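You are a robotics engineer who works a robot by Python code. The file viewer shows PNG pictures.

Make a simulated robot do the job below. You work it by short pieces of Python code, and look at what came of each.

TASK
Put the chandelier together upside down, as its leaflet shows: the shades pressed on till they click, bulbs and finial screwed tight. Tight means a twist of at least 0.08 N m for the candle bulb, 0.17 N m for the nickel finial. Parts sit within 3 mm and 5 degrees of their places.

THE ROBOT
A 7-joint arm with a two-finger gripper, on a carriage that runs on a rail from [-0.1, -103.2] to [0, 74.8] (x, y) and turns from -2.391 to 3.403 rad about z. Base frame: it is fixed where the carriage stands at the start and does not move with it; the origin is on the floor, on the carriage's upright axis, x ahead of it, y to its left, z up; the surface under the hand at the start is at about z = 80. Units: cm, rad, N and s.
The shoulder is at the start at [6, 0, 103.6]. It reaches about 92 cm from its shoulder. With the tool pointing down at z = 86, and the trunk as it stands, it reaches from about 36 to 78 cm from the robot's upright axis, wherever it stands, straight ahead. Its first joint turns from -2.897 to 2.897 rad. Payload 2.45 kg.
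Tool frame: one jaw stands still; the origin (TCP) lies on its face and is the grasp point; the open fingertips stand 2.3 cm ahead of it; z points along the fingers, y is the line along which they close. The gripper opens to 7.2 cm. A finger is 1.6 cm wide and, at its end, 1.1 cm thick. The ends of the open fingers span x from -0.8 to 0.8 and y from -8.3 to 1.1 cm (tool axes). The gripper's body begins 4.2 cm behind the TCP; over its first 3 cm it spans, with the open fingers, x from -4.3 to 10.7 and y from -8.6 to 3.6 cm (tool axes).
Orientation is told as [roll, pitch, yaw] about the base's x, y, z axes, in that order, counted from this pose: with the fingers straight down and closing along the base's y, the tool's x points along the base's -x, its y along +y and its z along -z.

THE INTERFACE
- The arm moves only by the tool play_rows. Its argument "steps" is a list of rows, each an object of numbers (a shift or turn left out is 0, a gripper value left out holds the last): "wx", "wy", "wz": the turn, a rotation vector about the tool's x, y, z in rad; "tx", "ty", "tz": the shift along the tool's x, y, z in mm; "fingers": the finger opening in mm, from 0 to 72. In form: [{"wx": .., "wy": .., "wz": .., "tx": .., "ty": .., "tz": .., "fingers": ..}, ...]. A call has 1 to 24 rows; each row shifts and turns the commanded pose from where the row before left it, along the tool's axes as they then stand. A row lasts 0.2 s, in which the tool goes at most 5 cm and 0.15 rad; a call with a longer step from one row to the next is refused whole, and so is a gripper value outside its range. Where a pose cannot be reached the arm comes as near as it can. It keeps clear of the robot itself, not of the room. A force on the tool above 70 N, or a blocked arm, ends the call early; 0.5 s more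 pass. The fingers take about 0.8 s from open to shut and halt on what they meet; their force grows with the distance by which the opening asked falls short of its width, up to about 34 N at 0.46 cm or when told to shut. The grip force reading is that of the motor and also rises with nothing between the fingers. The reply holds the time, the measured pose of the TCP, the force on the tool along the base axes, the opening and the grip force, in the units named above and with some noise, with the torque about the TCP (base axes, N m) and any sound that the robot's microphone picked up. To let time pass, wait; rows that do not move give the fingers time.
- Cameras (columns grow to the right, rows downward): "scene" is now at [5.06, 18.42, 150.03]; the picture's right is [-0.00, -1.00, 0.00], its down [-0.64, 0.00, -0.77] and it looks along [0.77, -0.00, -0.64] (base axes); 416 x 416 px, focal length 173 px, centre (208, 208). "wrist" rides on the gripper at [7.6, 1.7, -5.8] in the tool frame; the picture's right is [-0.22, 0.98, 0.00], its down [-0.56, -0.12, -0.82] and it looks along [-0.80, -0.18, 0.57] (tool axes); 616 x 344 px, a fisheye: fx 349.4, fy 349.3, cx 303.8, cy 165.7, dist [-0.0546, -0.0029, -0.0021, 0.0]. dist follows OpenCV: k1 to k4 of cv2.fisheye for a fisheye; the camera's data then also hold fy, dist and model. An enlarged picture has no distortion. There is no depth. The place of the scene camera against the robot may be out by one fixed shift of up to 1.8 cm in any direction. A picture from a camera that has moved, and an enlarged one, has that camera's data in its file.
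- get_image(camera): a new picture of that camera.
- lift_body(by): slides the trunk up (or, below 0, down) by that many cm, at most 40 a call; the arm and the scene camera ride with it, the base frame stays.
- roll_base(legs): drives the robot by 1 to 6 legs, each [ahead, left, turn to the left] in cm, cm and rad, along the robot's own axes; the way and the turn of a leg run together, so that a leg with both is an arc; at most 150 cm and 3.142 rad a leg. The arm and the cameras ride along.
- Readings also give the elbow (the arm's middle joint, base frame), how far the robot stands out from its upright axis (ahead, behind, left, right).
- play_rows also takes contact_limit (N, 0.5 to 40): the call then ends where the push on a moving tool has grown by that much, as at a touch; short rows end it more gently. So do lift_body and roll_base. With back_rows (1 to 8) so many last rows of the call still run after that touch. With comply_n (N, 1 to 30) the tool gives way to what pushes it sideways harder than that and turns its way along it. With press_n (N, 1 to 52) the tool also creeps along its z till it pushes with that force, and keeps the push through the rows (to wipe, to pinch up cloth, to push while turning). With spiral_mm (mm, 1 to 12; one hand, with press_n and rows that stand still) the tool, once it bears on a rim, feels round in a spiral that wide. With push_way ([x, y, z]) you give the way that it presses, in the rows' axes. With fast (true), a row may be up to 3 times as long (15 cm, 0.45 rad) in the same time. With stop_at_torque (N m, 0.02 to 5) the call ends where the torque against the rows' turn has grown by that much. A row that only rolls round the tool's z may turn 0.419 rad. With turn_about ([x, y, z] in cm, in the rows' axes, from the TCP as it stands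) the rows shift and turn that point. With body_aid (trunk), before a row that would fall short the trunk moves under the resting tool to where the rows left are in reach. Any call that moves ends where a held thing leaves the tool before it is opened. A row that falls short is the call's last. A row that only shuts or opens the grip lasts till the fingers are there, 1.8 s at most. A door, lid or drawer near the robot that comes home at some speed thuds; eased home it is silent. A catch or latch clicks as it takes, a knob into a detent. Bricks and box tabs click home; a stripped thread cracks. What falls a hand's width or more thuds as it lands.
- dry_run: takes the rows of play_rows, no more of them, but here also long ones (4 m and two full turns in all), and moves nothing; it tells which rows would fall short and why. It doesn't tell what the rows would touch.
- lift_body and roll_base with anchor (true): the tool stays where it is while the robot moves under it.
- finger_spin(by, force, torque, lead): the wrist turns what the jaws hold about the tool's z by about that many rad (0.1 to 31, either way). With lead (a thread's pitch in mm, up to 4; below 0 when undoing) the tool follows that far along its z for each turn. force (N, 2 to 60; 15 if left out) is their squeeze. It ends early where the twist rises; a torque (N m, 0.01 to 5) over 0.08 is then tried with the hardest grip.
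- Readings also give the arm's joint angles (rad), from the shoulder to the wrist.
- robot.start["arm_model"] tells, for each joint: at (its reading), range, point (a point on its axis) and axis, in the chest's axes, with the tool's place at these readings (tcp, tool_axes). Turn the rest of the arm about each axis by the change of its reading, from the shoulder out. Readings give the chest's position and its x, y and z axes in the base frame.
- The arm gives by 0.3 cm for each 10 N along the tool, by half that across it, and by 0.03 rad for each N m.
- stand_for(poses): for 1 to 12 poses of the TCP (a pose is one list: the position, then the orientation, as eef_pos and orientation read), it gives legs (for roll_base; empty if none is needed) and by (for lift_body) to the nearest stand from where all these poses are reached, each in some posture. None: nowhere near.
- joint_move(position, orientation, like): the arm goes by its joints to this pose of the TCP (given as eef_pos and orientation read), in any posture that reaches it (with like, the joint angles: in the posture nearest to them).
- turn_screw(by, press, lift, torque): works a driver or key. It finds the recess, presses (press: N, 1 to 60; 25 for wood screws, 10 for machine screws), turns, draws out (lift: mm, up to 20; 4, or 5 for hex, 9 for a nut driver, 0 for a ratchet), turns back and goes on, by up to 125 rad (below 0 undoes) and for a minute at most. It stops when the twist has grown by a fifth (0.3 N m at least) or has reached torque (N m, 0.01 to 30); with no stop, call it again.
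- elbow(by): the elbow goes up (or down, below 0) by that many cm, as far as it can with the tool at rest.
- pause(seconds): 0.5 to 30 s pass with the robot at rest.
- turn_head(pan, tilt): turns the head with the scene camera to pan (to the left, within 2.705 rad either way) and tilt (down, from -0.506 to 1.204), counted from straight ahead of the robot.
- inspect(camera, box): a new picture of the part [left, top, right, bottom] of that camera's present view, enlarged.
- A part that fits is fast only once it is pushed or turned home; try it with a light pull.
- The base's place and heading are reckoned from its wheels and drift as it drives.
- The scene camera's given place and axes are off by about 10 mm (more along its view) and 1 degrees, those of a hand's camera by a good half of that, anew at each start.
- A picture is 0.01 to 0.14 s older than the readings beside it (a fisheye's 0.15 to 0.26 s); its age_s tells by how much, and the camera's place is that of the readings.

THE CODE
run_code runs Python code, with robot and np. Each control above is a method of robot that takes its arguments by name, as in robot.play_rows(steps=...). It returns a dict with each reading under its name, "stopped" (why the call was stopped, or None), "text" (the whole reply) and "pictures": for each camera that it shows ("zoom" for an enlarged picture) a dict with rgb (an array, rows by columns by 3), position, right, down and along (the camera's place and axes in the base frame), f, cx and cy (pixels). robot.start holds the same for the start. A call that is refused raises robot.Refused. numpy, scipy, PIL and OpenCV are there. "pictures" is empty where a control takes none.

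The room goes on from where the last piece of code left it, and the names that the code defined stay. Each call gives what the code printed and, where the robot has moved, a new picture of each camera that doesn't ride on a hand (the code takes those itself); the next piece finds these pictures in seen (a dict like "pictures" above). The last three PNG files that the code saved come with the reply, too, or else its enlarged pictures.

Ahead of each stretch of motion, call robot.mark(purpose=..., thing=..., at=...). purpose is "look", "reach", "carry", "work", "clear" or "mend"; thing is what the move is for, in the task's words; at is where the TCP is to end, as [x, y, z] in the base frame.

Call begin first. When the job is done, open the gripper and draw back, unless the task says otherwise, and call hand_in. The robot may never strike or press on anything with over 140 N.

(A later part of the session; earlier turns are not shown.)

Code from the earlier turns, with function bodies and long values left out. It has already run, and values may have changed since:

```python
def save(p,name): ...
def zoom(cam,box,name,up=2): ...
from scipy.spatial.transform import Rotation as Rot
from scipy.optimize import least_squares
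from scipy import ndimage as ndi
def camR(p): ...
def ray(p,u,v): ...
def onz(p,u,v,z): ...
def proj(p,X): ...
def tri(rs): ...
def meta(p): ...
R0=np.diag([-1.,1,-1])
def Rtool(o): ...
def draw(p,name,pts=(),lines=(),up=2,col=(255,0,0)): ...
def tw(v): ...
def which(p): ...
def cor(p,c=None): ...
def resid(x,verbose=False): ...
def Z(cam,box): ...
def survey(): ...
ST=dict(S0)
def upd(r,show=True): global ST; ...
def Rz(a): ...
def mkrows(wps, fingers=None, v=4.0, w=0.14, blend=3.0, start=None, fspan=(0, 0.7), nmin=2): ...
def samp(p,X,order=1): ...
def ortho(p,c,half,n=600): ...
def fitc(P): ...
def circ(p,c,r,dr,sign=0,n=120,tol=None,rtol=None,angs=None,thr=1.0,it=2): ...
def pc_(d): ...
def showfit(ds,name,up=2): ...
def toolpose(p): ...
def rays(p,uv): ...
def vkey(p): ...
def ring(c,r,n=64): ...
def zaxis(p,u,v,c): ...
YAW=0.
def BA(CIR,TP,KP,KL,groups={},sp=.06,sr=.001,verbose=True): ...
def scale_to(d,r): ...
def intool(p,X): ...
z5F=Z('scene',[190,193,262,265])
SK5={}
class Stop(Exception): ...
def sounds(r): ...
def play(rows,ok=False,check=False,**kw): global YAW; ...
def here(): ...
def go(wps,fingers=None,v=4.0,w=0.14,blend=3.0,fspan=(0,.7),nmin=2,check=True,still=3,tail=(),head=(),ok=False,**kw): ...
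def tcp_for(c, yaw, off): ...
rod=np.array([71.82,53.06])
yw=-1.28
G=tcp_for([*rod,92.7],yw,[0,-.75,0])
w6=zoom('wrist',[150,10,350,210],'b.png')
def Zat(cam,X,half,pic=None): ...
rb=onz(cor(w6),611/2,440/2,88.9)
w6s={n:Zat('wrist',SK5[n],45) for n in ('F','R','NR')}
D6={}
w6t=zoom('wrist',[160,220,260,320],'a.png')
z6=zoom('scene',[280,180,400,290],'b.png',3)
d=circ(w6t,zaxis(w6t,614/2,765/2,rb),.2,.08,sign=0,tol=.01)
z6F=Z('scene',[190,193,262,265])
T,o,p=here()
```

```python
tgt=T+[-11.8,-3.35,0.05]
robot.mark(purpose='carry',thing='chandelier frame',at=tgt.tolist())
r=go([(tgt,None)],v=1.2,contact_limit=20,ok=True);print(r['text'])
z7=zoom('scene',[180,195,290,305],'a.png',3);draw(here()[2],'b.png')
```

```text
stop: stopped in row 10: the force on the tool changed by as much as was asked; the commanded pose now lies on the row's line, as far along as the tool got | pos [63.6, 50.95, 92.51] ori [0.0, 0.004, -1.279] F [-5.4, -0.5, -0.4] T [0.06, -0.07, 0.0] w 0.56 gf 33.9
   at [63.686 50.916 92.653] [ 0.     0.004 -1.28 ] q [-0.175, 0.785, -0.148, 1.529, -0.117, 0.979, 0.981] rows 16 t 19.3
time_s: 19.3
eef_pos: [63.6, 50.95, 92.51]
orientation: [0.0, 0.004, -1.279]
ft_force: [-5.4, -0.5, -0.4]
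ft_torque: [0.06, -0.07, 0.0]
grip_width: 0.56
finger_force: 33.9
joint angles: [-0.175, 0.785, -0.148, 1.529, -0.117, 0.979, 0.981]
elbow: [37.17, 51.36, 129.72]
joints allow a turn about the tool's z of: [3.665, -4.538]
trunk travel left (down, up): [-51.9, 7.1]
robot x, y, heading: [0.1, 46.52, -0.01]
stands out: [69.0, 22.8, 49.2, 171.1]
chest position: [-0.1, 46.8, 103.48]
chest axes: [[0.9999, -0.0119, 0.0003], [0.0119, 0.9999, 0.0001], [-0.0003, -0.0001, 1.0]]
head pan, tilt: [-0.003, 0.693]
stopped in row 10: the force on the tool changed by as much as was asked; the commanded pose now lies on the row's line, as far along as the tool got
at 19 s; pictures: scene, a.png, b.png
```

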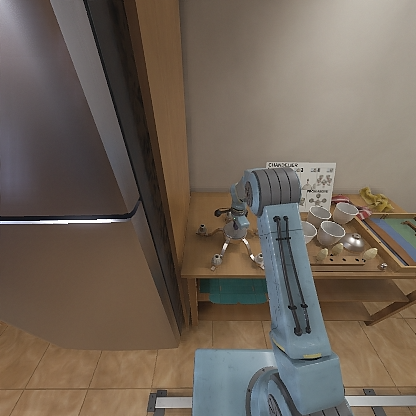

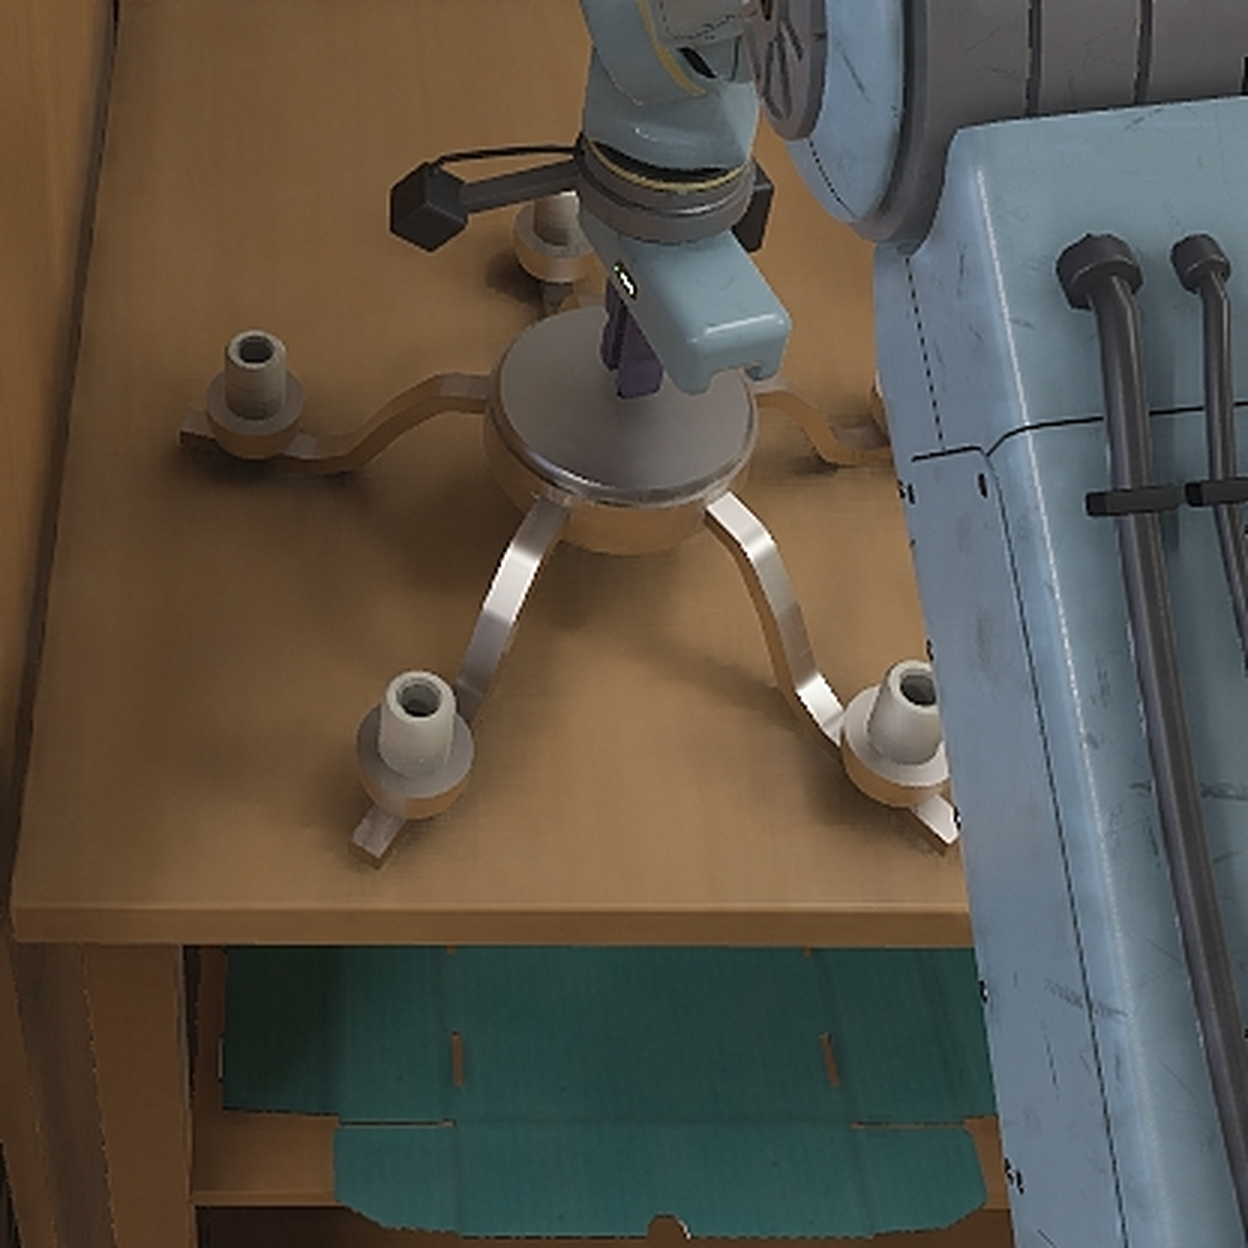

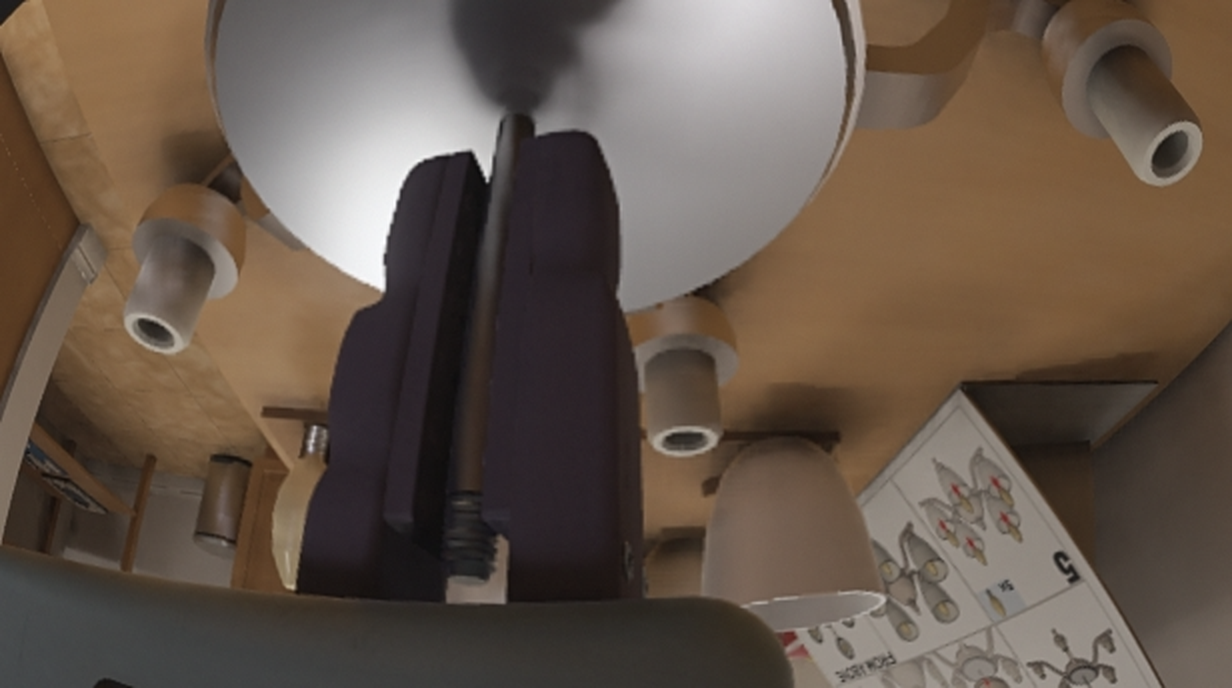

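```python
T,o,p=here()
r=go([(T+(tgt-T)*.2+[0,0,.15],None),(tgt+[0,0,.1],None)],v=1.0,blend=0,contact_limit=30,ok=True)
z8=zoom('scene',[180,195,290,305],'a.png',3)
T,o,p=here()
for n in ('F','R','NR'):
    X=SK5[n]+[-12.1,-3.5,0];q=Zat('wrist',X,45);print(n,pc_(circ(q,X,1.21,.6,sign=-1,rtol=.06)))
```

```text
stop: None | pos [60.18, 49.89, 92.69] ori [0.0, 0.002, -1.277] F [4.1, 1.9, -3.2] T [0.01, 0.05, 0.02] w 0.59 gf 33.9
   at [60.277 49.835 92.62 ] [ 0.     0.001 -1.278] q [-0.171, 0.712, -0.148, 1.682, -0.087, 0.88, 0.986] rows 9 t 21.8
F ([76.526, 50.108, 86.6], np.float64(1.206), 102, 0.003)
R ([65.465, 34.017, 86.6], np.float64(1.202), 118, 0.005)
NR ([46.749, 39.547, 86.6], np.float64(1.202), 115, 0.004)
at 22 s; pictures: scene, a.png
```

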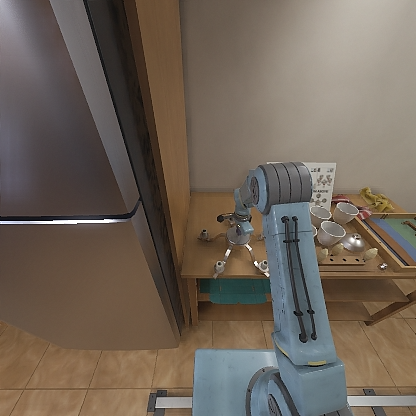

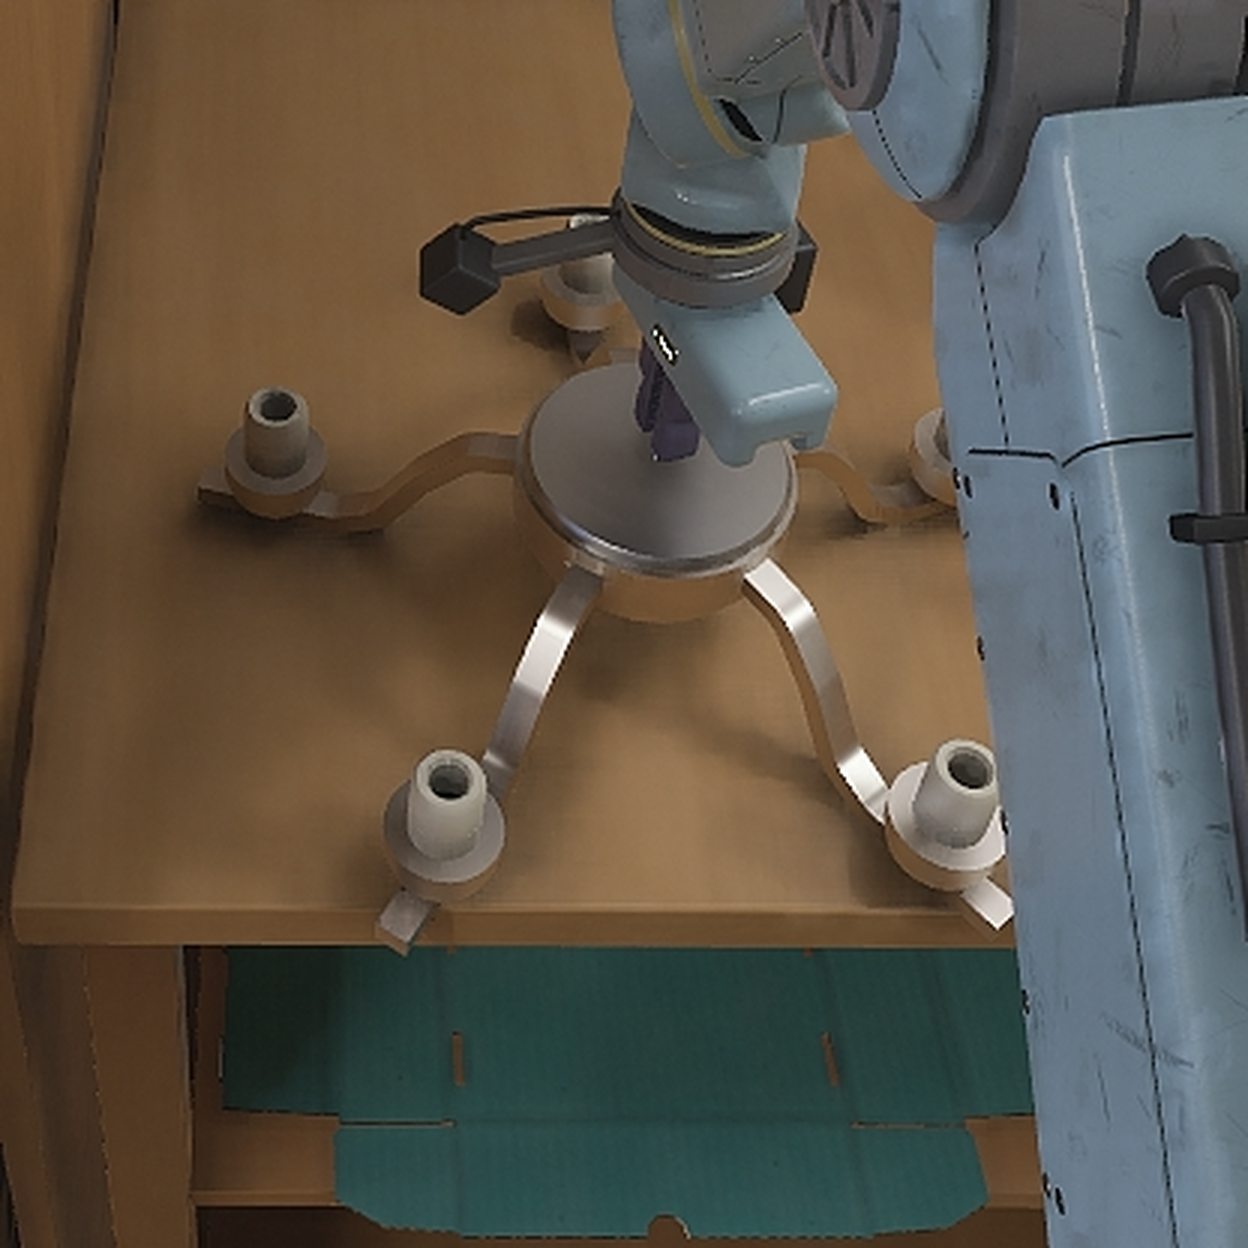

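```python
T,o,p=here()
robot.mark(purpose='clear',thing='chandelier frame',at=[60.6,49.9,100.5])
play([dict(fingers=22,ty=1.5,tz=.5),dict(ty=3)])
robot.mark(purpose='mend',thing='dome cover',at=[61.65,-7.4,88.8])
r=go([([60.65,49.95,101.5],-1.28),([61.6,11,99],0)],fingers=40,v=3.8,blend=2.0,still=0)
r=upd(robot.roll_base(legs=[[0,-18,0.01]]));print(r['robot x, y, heading'])
T,o,p=here();print(T,o)
hc=np.array([61.65,-9.1,87.6]);q=Z('wrist',[160,0,320,20]);d=circ(q,hc,.373,.36,sign=1,rtol=.04);print(pc_(d),scale_to(d,.373));showfit([d],'a.png')
z9=zoom('scene',[130,205,220,295],'b.png',3)
```

```text
stop: None | pos [60.48, 49.82, 92.71] ori [0.0, 0.002, -1.277] F [-1.0, -0.1, -0.1] T [-0.02, 0.0, 0.01] w 2.21 gf 0.1
stop: None | pos [61.44, 10.93, 98.83] ori [0.004, -0.001, -0.003] F [-0.3, -0.5, 0.2] T [0.03, -0.02, 0.01] w 3.98 gf 0.1
   at [61.568 10.895 99.119] [ 0.004  0.001 -0.005] q [0.606, 0.915, 0.099, 1.033, -0.489, 1.422, -0.932] rows 15 t 25.9
stop: None | pos [62.02, -6.23, 98.96] ori [0.004, -0.001, 0.009] F [-0.1, 0.1, -1.1] T [0.01, 0.0, 0.01] w 3.98 gf 0.0
[-0.1, 28.91, -0.001]
[62.013 -6.226 99.078] [0.001 0.    0.008]
([61.718, -9.262, 87.6], np.float64(0.376), 120, 0.001) [61.67  -9.219 87.731]
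at 28 s; pictures: scene, a.png, b.png
```

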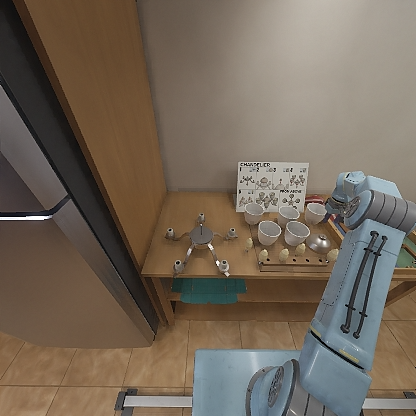

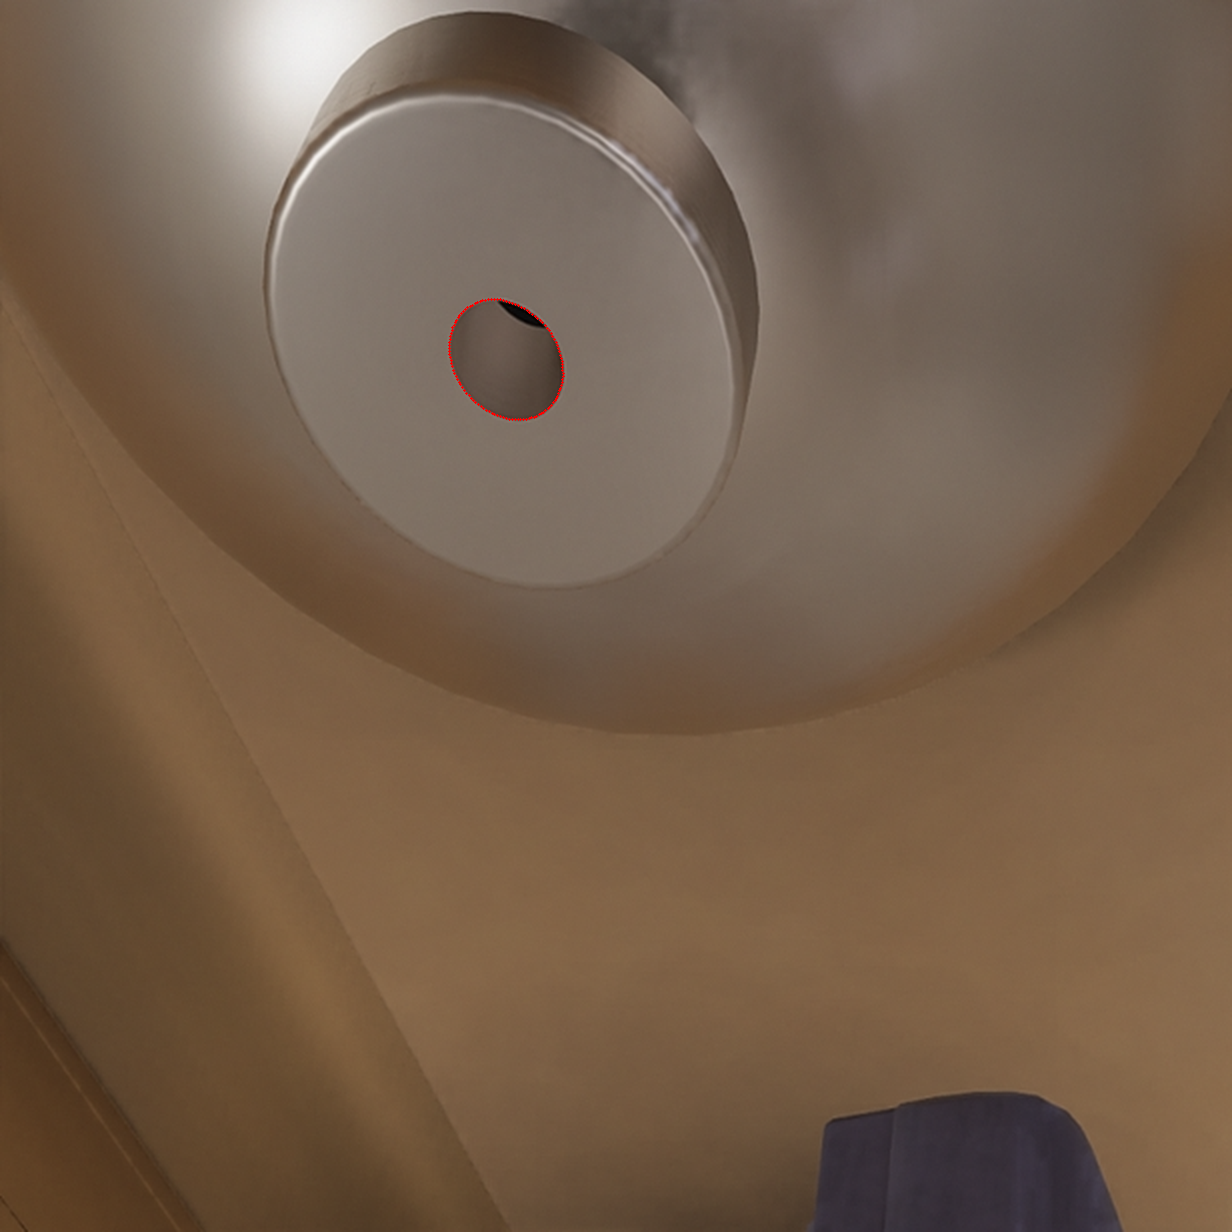

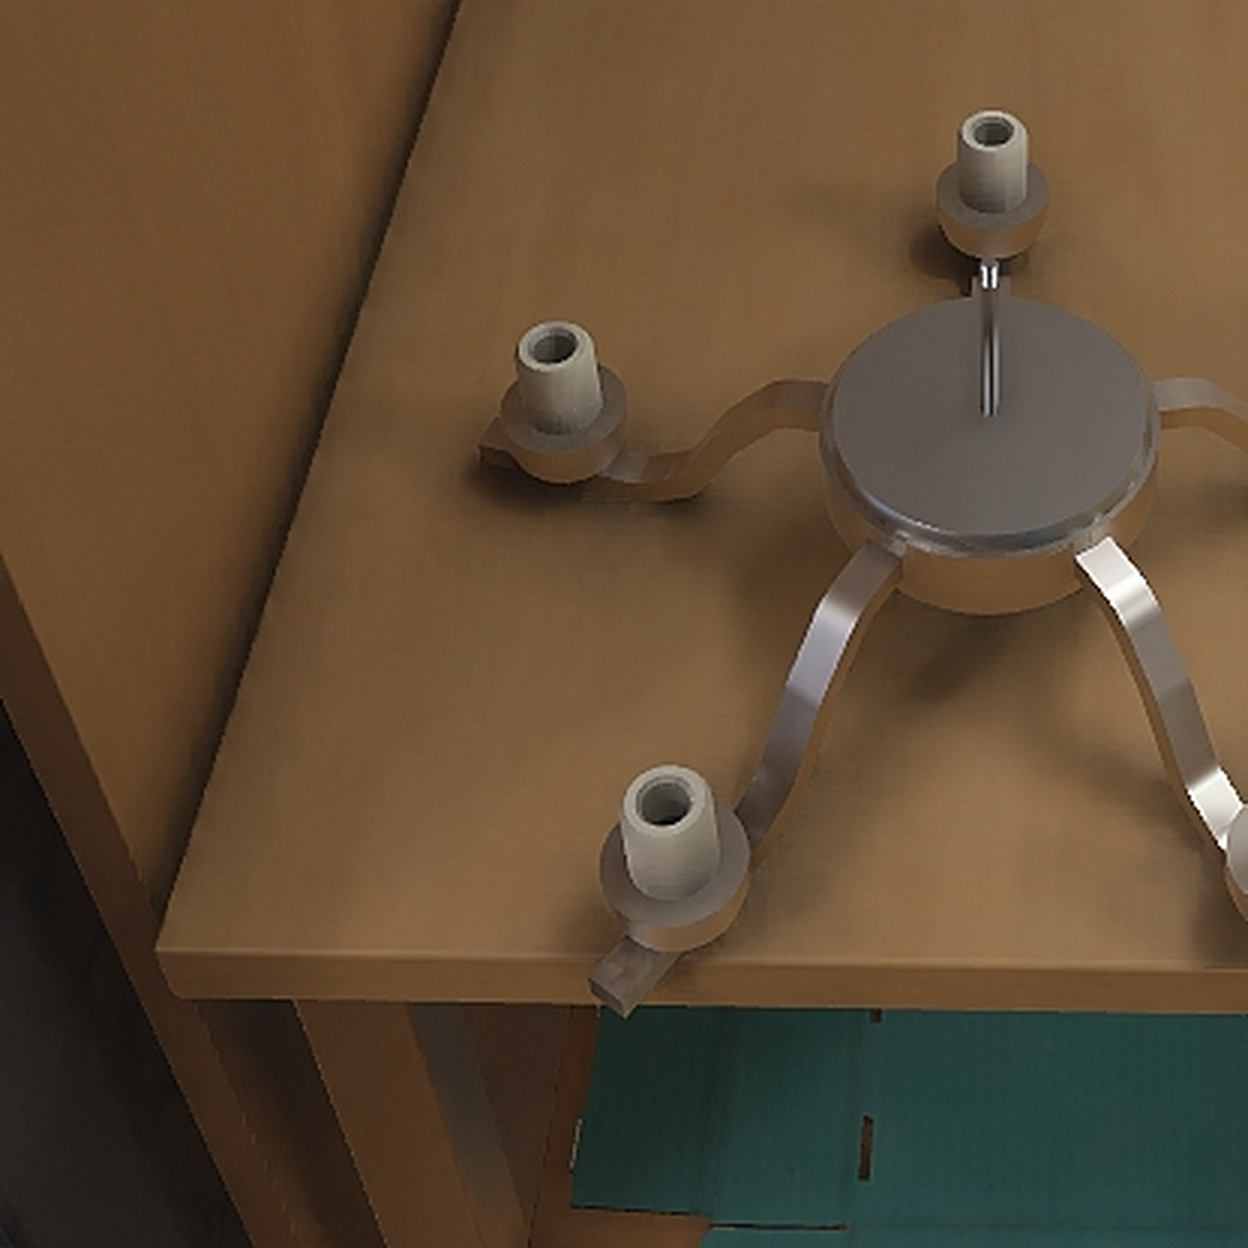

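```python
NAMES=['F','L','NL','NR','R']
def sockets(c,th): return {n:np.array([c[0]+16.5*np.cos(th+i*2*np.pi/5),c[1]+16.5*np.sin(th+i*2*np.pi/5),86.6]) for i,n in enumerate(NAMES)}
def fitframe(obs):
    s=least_squares(lambda x:np.concatenate([(sockets(x[:2],x[2])[n]-obs[n])[:2] for n in obs]),[60,49.6,.03]);return s.x,np.abs(s.fun).max()
S=sockets([60.2,49.7],.03);obs={}
for n in S:
    q=Zat('scene',S[n],25);d=circ(q,S[n],1.21,.5,sign=-1,rtol=.12);print(n,pc_(d));obs[n]=d['c']
FR,e=fitframe(obs);print(FR,e)
z9T=Z('scene',[240,195,345,300])
r=go([([61.67,-7.3,91.5],0),([61.67,-7.42,88.85],0)],v=2.5,blend=1)
T,o,p=here();q=Z('wrist',[120,30,300,190]);d=circ(q,hc,.373,.3,sign=1);print(pc_(d),intool(q,scale_to(d,.373)));showfit([d],'a.png')
```

```text
F ([76.662, 50.204, 86.6], np.float64(1.195), 92, 0.015)
L ([64.813, 65.542, 86.6], np.float64(1.203), 84, 0.016)
NL ([46.561, 59.045, 86.6], np.float64(1.203), 105, 0.01)
NR ([47.124, 39.656, 86.6], np.float64(1.207), 106, 0.014)
R ([65.729, 34.2, 86.6], np.float64(1.201), 111, 0.017)
[60.178 49.729  0.029] 0.01981233718002784
stop: None | pos [61.69, -7.48, 88.71] ori [0.004, 0.0, 0.0] F [1.3, 0.3, 2.8] T [0.01, -0.02, 0.03] w 3.98 gf 0.0
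   at [61.708 -7.265 88.763] [ 0.004  0.    -0.001] q [0.627, 1.04, 0.101, 1.093, -0.426, 1.192, -0.848] rows 10 t 29.7
([61.697, -8.951, 87.6], np.float64(0.373), 120, 0.001) [ 0.008 -1.691  1.158]
at 30 s; pictures: scene, a.png
```

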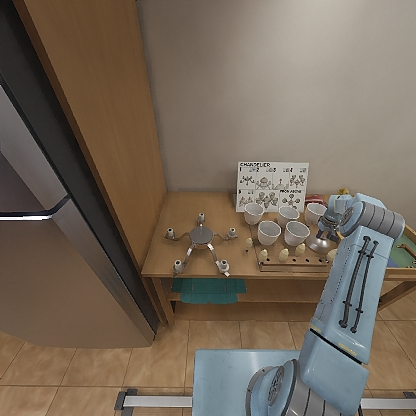

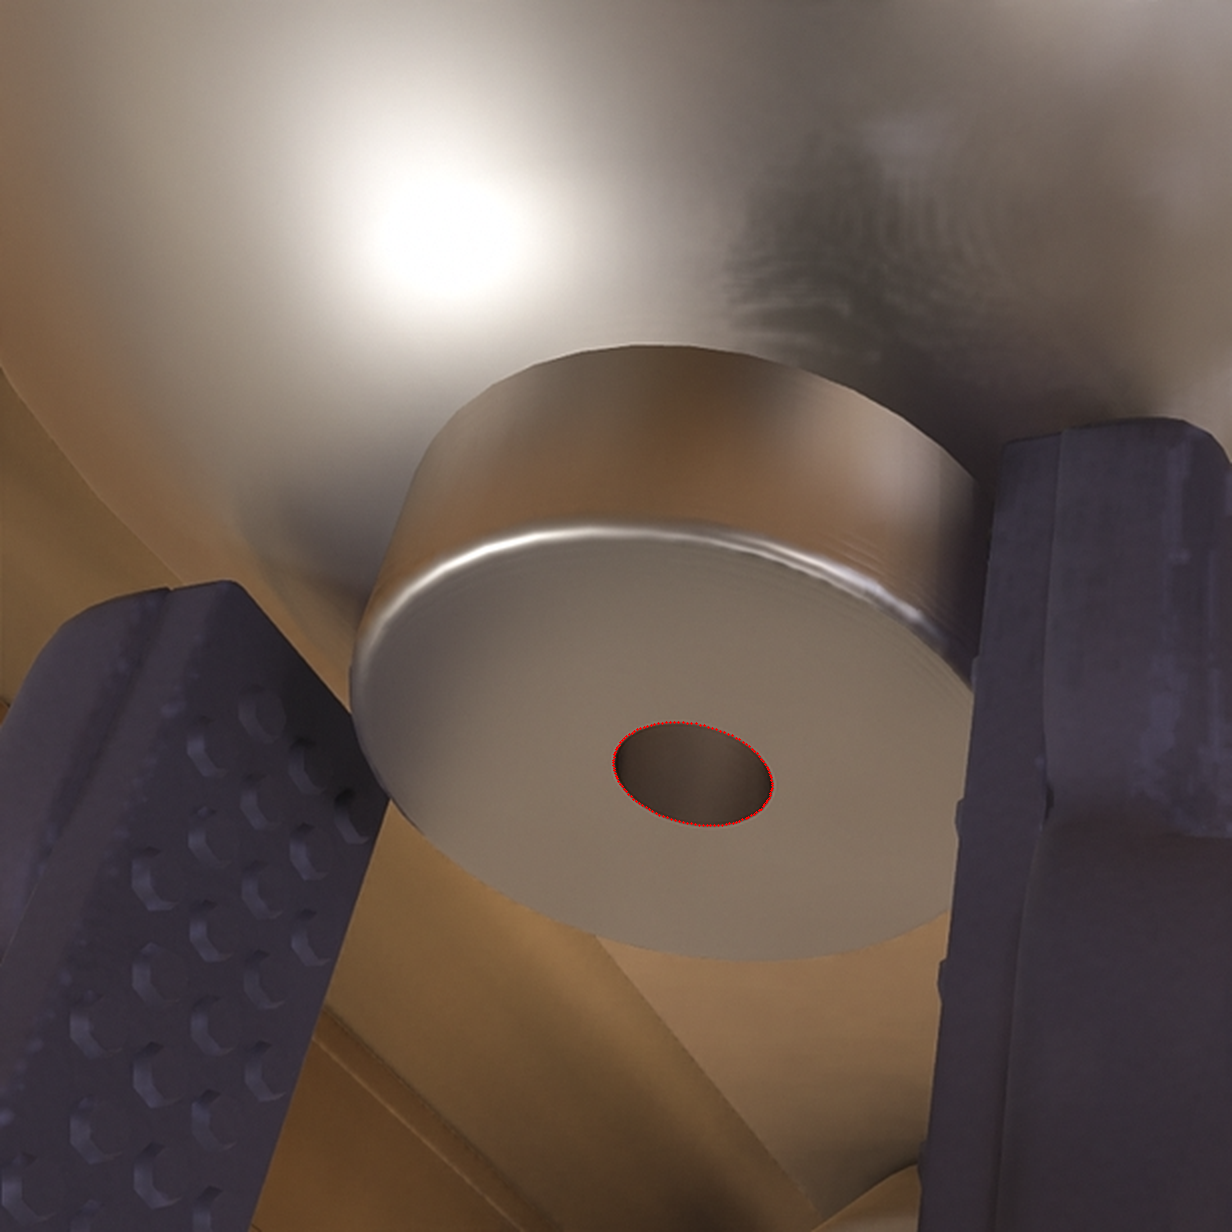

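```python
def holecheck(name='a.png'):
    T,o,p=here();q=Z('wrist',[120,30,300,190]);d=circ(q,T+Rtool(o)@[-.05,-1.6,1.2],.373,.3,sign=1);print(pc_(d),'in tool',intool(q,scale_to(d,.373)));showfit([d],name);return d
r=play([dict(fingers=0),{},{}]);d=holecheck('a.png')
r=play([dict(tz=-1),dict(tz=-2),dict(tz=-2),dict(tz=-1),{},{},{}]);d=holecheck('b.png')
```

```text
stop: None | pos [61.67, -7.44, 88.74] ori [-0.001, 0.0, 0.0] F [-1.8, 0.1, 3.4] T [-0.08, -0.04, 0.0] w 3.04 gf 33.9
([61.647, -9.055, 87.603], np.float64(0.373), 120, 0.001) in tool [-0.024 -1.59   1.204]
stop: None | pos [61.64, -7.41, 89.22] ori [0.004, 0.0, 0.0] F [0.5, -0.8, -1.8] T [0.04, 0.0, 0.03] w 3.04 gf 34.0
([61.707, -8.951, 88.104], np.float64(0.373), 120, 0.001) in tool [-0.023 -1.589  1.203]
at 33 s; pictures: scene, a.png, b.png
```

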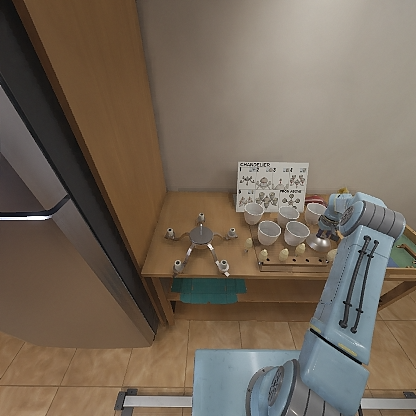

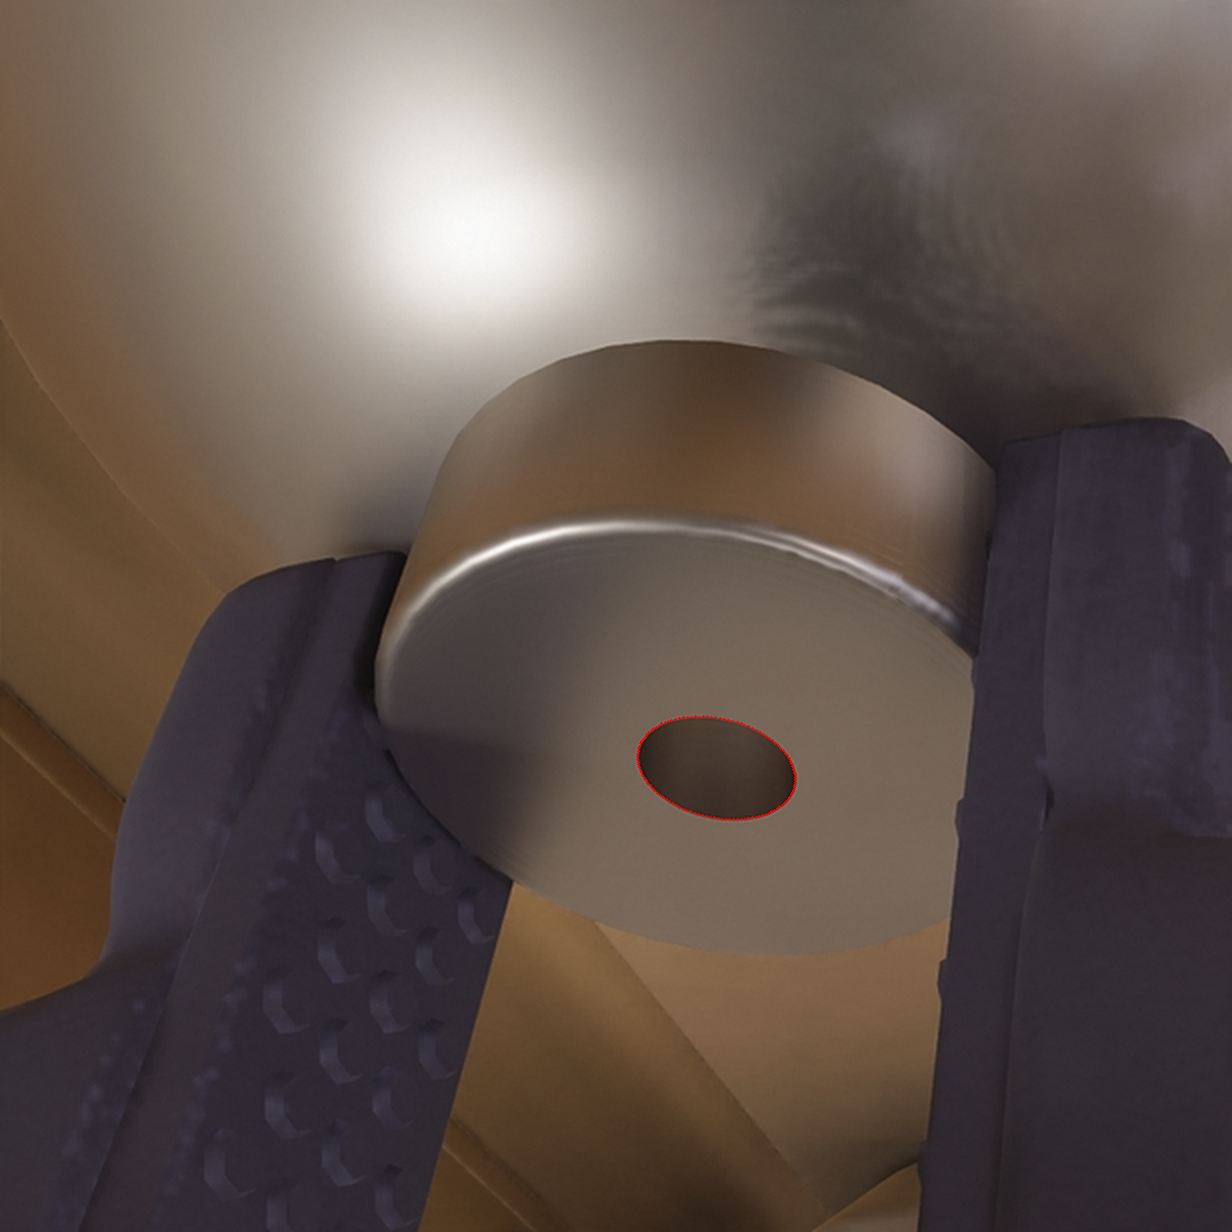

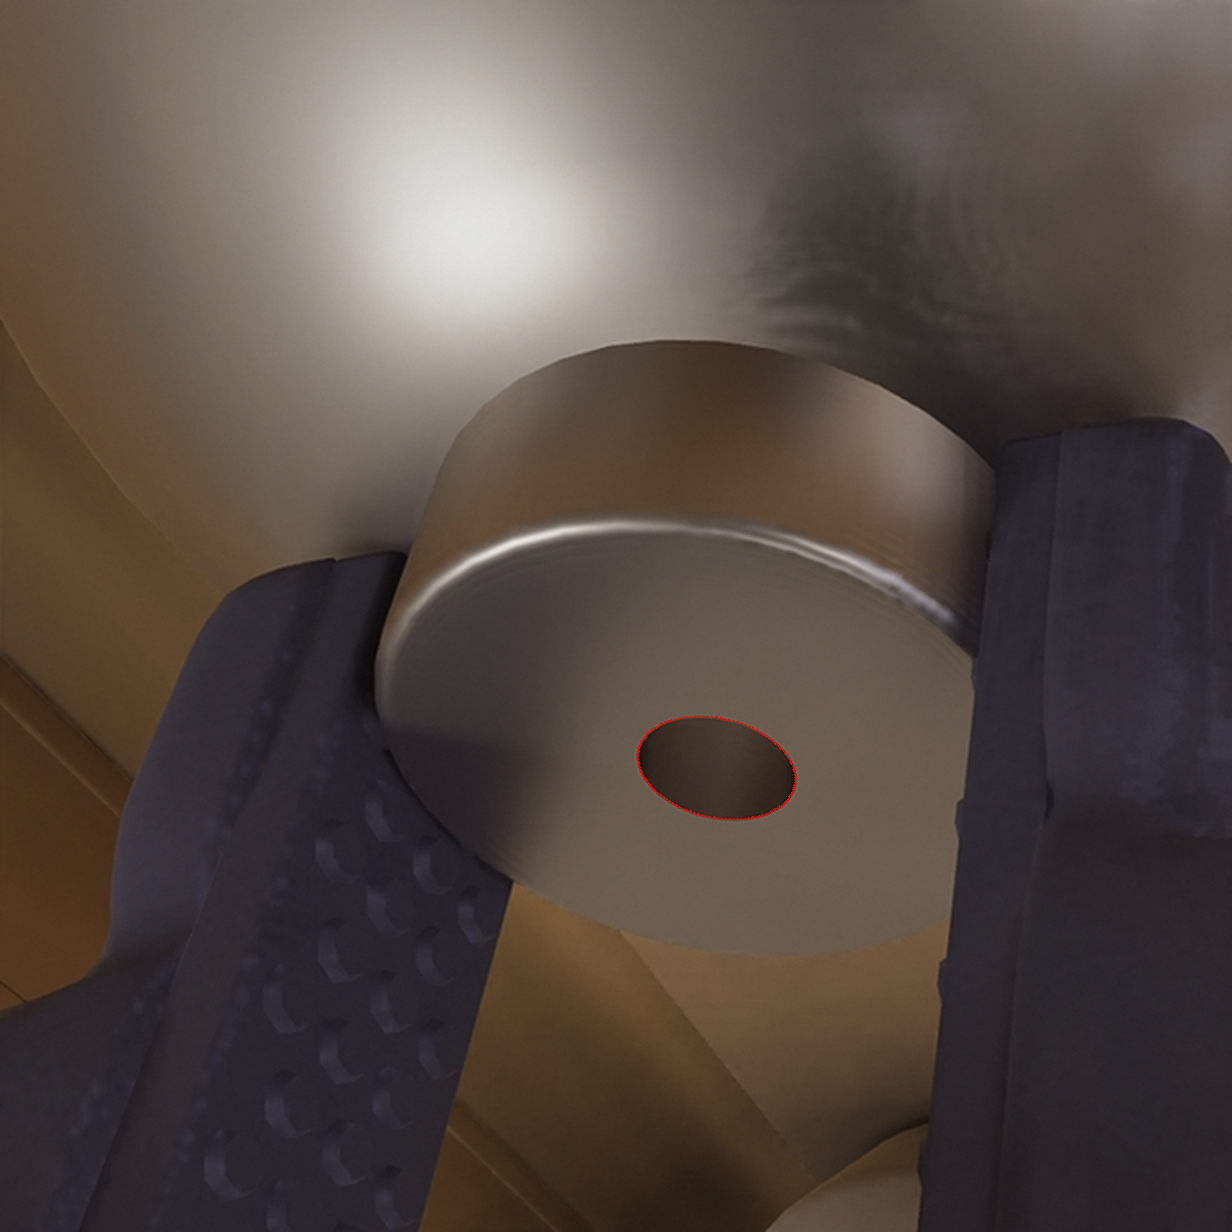

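```python
RAMP=3
def mkrows(wps,fingers=None,v=4.0,w=0.14,blend=3.0,start=None,fspan=(0,0.7),nmin=2):
    P=[np.array(start[0],float)];O=[np.array(start[1],float)]
    for p,o in wps:
        P.append(np.array(p,float));O.append(O[-1].copy() if o is None else (np.array([0,0,o],float) if np.isscalar(o) else np.array(o,float)))
    Q=np.hstack([P,O]);L=[max(np.linalg.norm(Q[i+1,:3]-Q[i,:3])/v,np.linalg.norm(Q[i+1,3:]-Q[i,3:])/w,1e-6) for i in range(len(Q)-1)]
    s=np.r_[0,np.cumsum(L)];N=900;ss=np.linspace(0,s[-1],N);D=np.stack([np.interp(ss,s,Q[:,k]) for k in range(6)],1)
    if len(wps)>1 and blend>0:
        h=int(min(blend/v/s[-1]*N,N/3))
        if h>0:
            E=np.vstack([2*D[0]-D[h:0:-1],D,2*D[-1]-D[-2:-h-2:-1]]);D=ndi.uniform_filter1d(E,2*h+1,axis=0)[h:-h]
    n=nmin
    while True:
        k=np.minimum(np.arange(n)+1,n-np.arange(n));wt=np.sin(np.minimum(1,k/(RAMP+.5))*np.pi/2)**2
        if wt.sum()>=s[-1]: break
        n+=1
    t=np.r_[0,np.cumsum(wt)]/wt.sum()
    K=np.stack([np.interp(t*s[-1],ss,D[:,k]) for k in range(6)],1);rows=[]
    for i in range(n):
        Ra,Rb=Rtool(K[i,3:]),Rtool(K[i+1,3:]);d=Ra.T@(K[i+1,:3]-K[i,:3])*10;rv=Rot.from_matrix(Ra.T@Rb).as_rotvec()
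        row=dict(tx=float(d[0]),ty=float(d[1]),tz=float(d[2]),wx=float(rv[0]),wy=float(rv[1]),wz=float(rv[2]))
        if fingers is not None and t[i+1]>fspan[0]: row['fingers']=float(fingers)
        rows.append(row)
    return rows
robot.mark(purpose='carry',thing='dome cover',at=[60.15,51.3,96.3])
RAMP=4
r=go([([61.7,-7.4,100.6],None)],v=1.6);d=holecheck('a.png')
```

```text
stop: None | pos [61.71, -7.45, 100.56] ori [0.004, 0.0, 0.0] F [0.0, -0.2, -0.8] T [0.04, -0.03, 0.05] w 3.04 gf 34.0
   at [ 61.791  -7.449 100.624] [ 0.004  0.001 -0.001] q [0.614, 0.915, 0.082, 0.979, -0.496, 1.489, -0.976] rows 14 t 35.9
([61.807, -9.032, 99.418], np.float64(0.372), 120, 0.001) in tool [-0.033 -1.595  1.213]
at 36 s; pictures: scene, a.png
```

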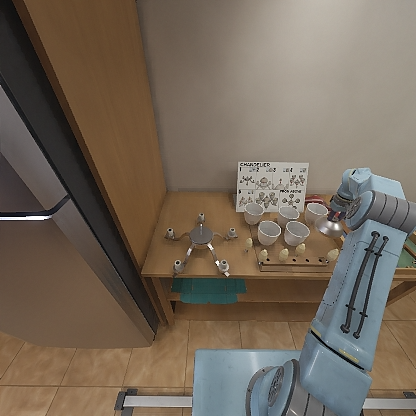

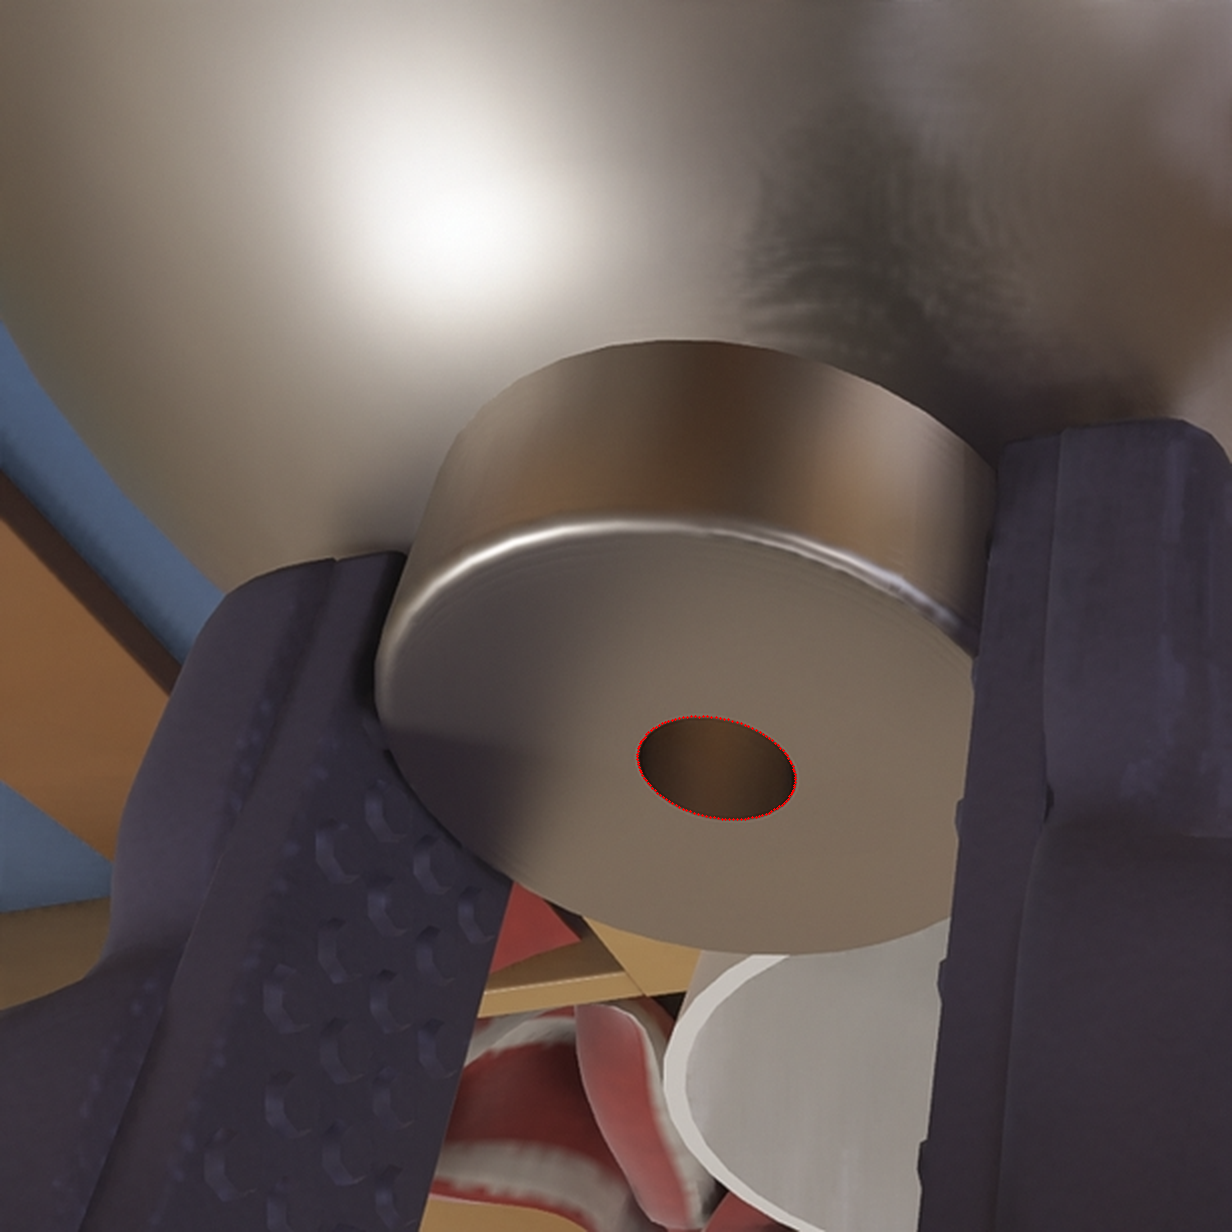

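```python
r=go([([60.6,20,104],0),([60.15,42,105.5],0),([60.15,51.3,105.5],0),([60.15,51.3,99.6],0)],v=3.0,blend=2.5);d=holecheck('a.png')
def seeframe(names,FR,half=40,dr=.5,r=1.205,zs=86.6,show=None):
    S=sockets(FR[:2],FR[2]);T,o,p=here();D={}
    for n in names:
        X=S[n].copy();X[2]=zs;u,v=proj(cor(p),X)[0]
        if not(-10<u<626 and -25<v<344): print(n,'out',u,v);continue
        q=Zat('wrist',X,half,p);d=circ(q,X,r,dr,sign=-1,rtol=.05*r);print(n,(round(u),round(v)),pc_(d))
        if d is not None: D[n]=d
    return D
D=seeframe(NAMES,FR);draw(here()[2],'b.png')
```

```text
stop: None | pos [59.69, 51.36, 101.05] ori [0.004, 0.0, 0.0] F [-0.5, 0.6, -1.3] T [0.01, 0.02, -0.02] w 3.04 gf 33.8
stop: None | pos [59.87, 51.41, 99.55] ori [-0.002, 0.0, 0.0] F [-1.3, 0.7, -1.2] T [0.04, -0.01, 0.01] w 3.04 gf 34.1
   at [59.83  51.312 99.378] [-0.005  0.001 -0.002] q [-0.305, 0.705, 0.152, 1.447, -0.442, 1.171, 0.168] rows 29 t 42.4
([59.846, 49.719, 98.186], np.float64(0.373), 120, 0.001) in tool [-0.024 -1.59   1.204]
F (321, 152) ([76.322, 50.246, 86.6], np.float64(1.189), 84, 0.004)
L (518, 17) ([64.553, 65.575, 86.6], np.float64(1.19), 92, 0.004)
NL out 383.5647579090407 -244.8061237337335
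NR out 40.81325752409259 -122.27812834219628
R (98, 98) ([65.419, 34.26, 86.6], np.float64(1.195), 117, 0.004)
at 42 s; pictures: scene, a.png, b.png
```

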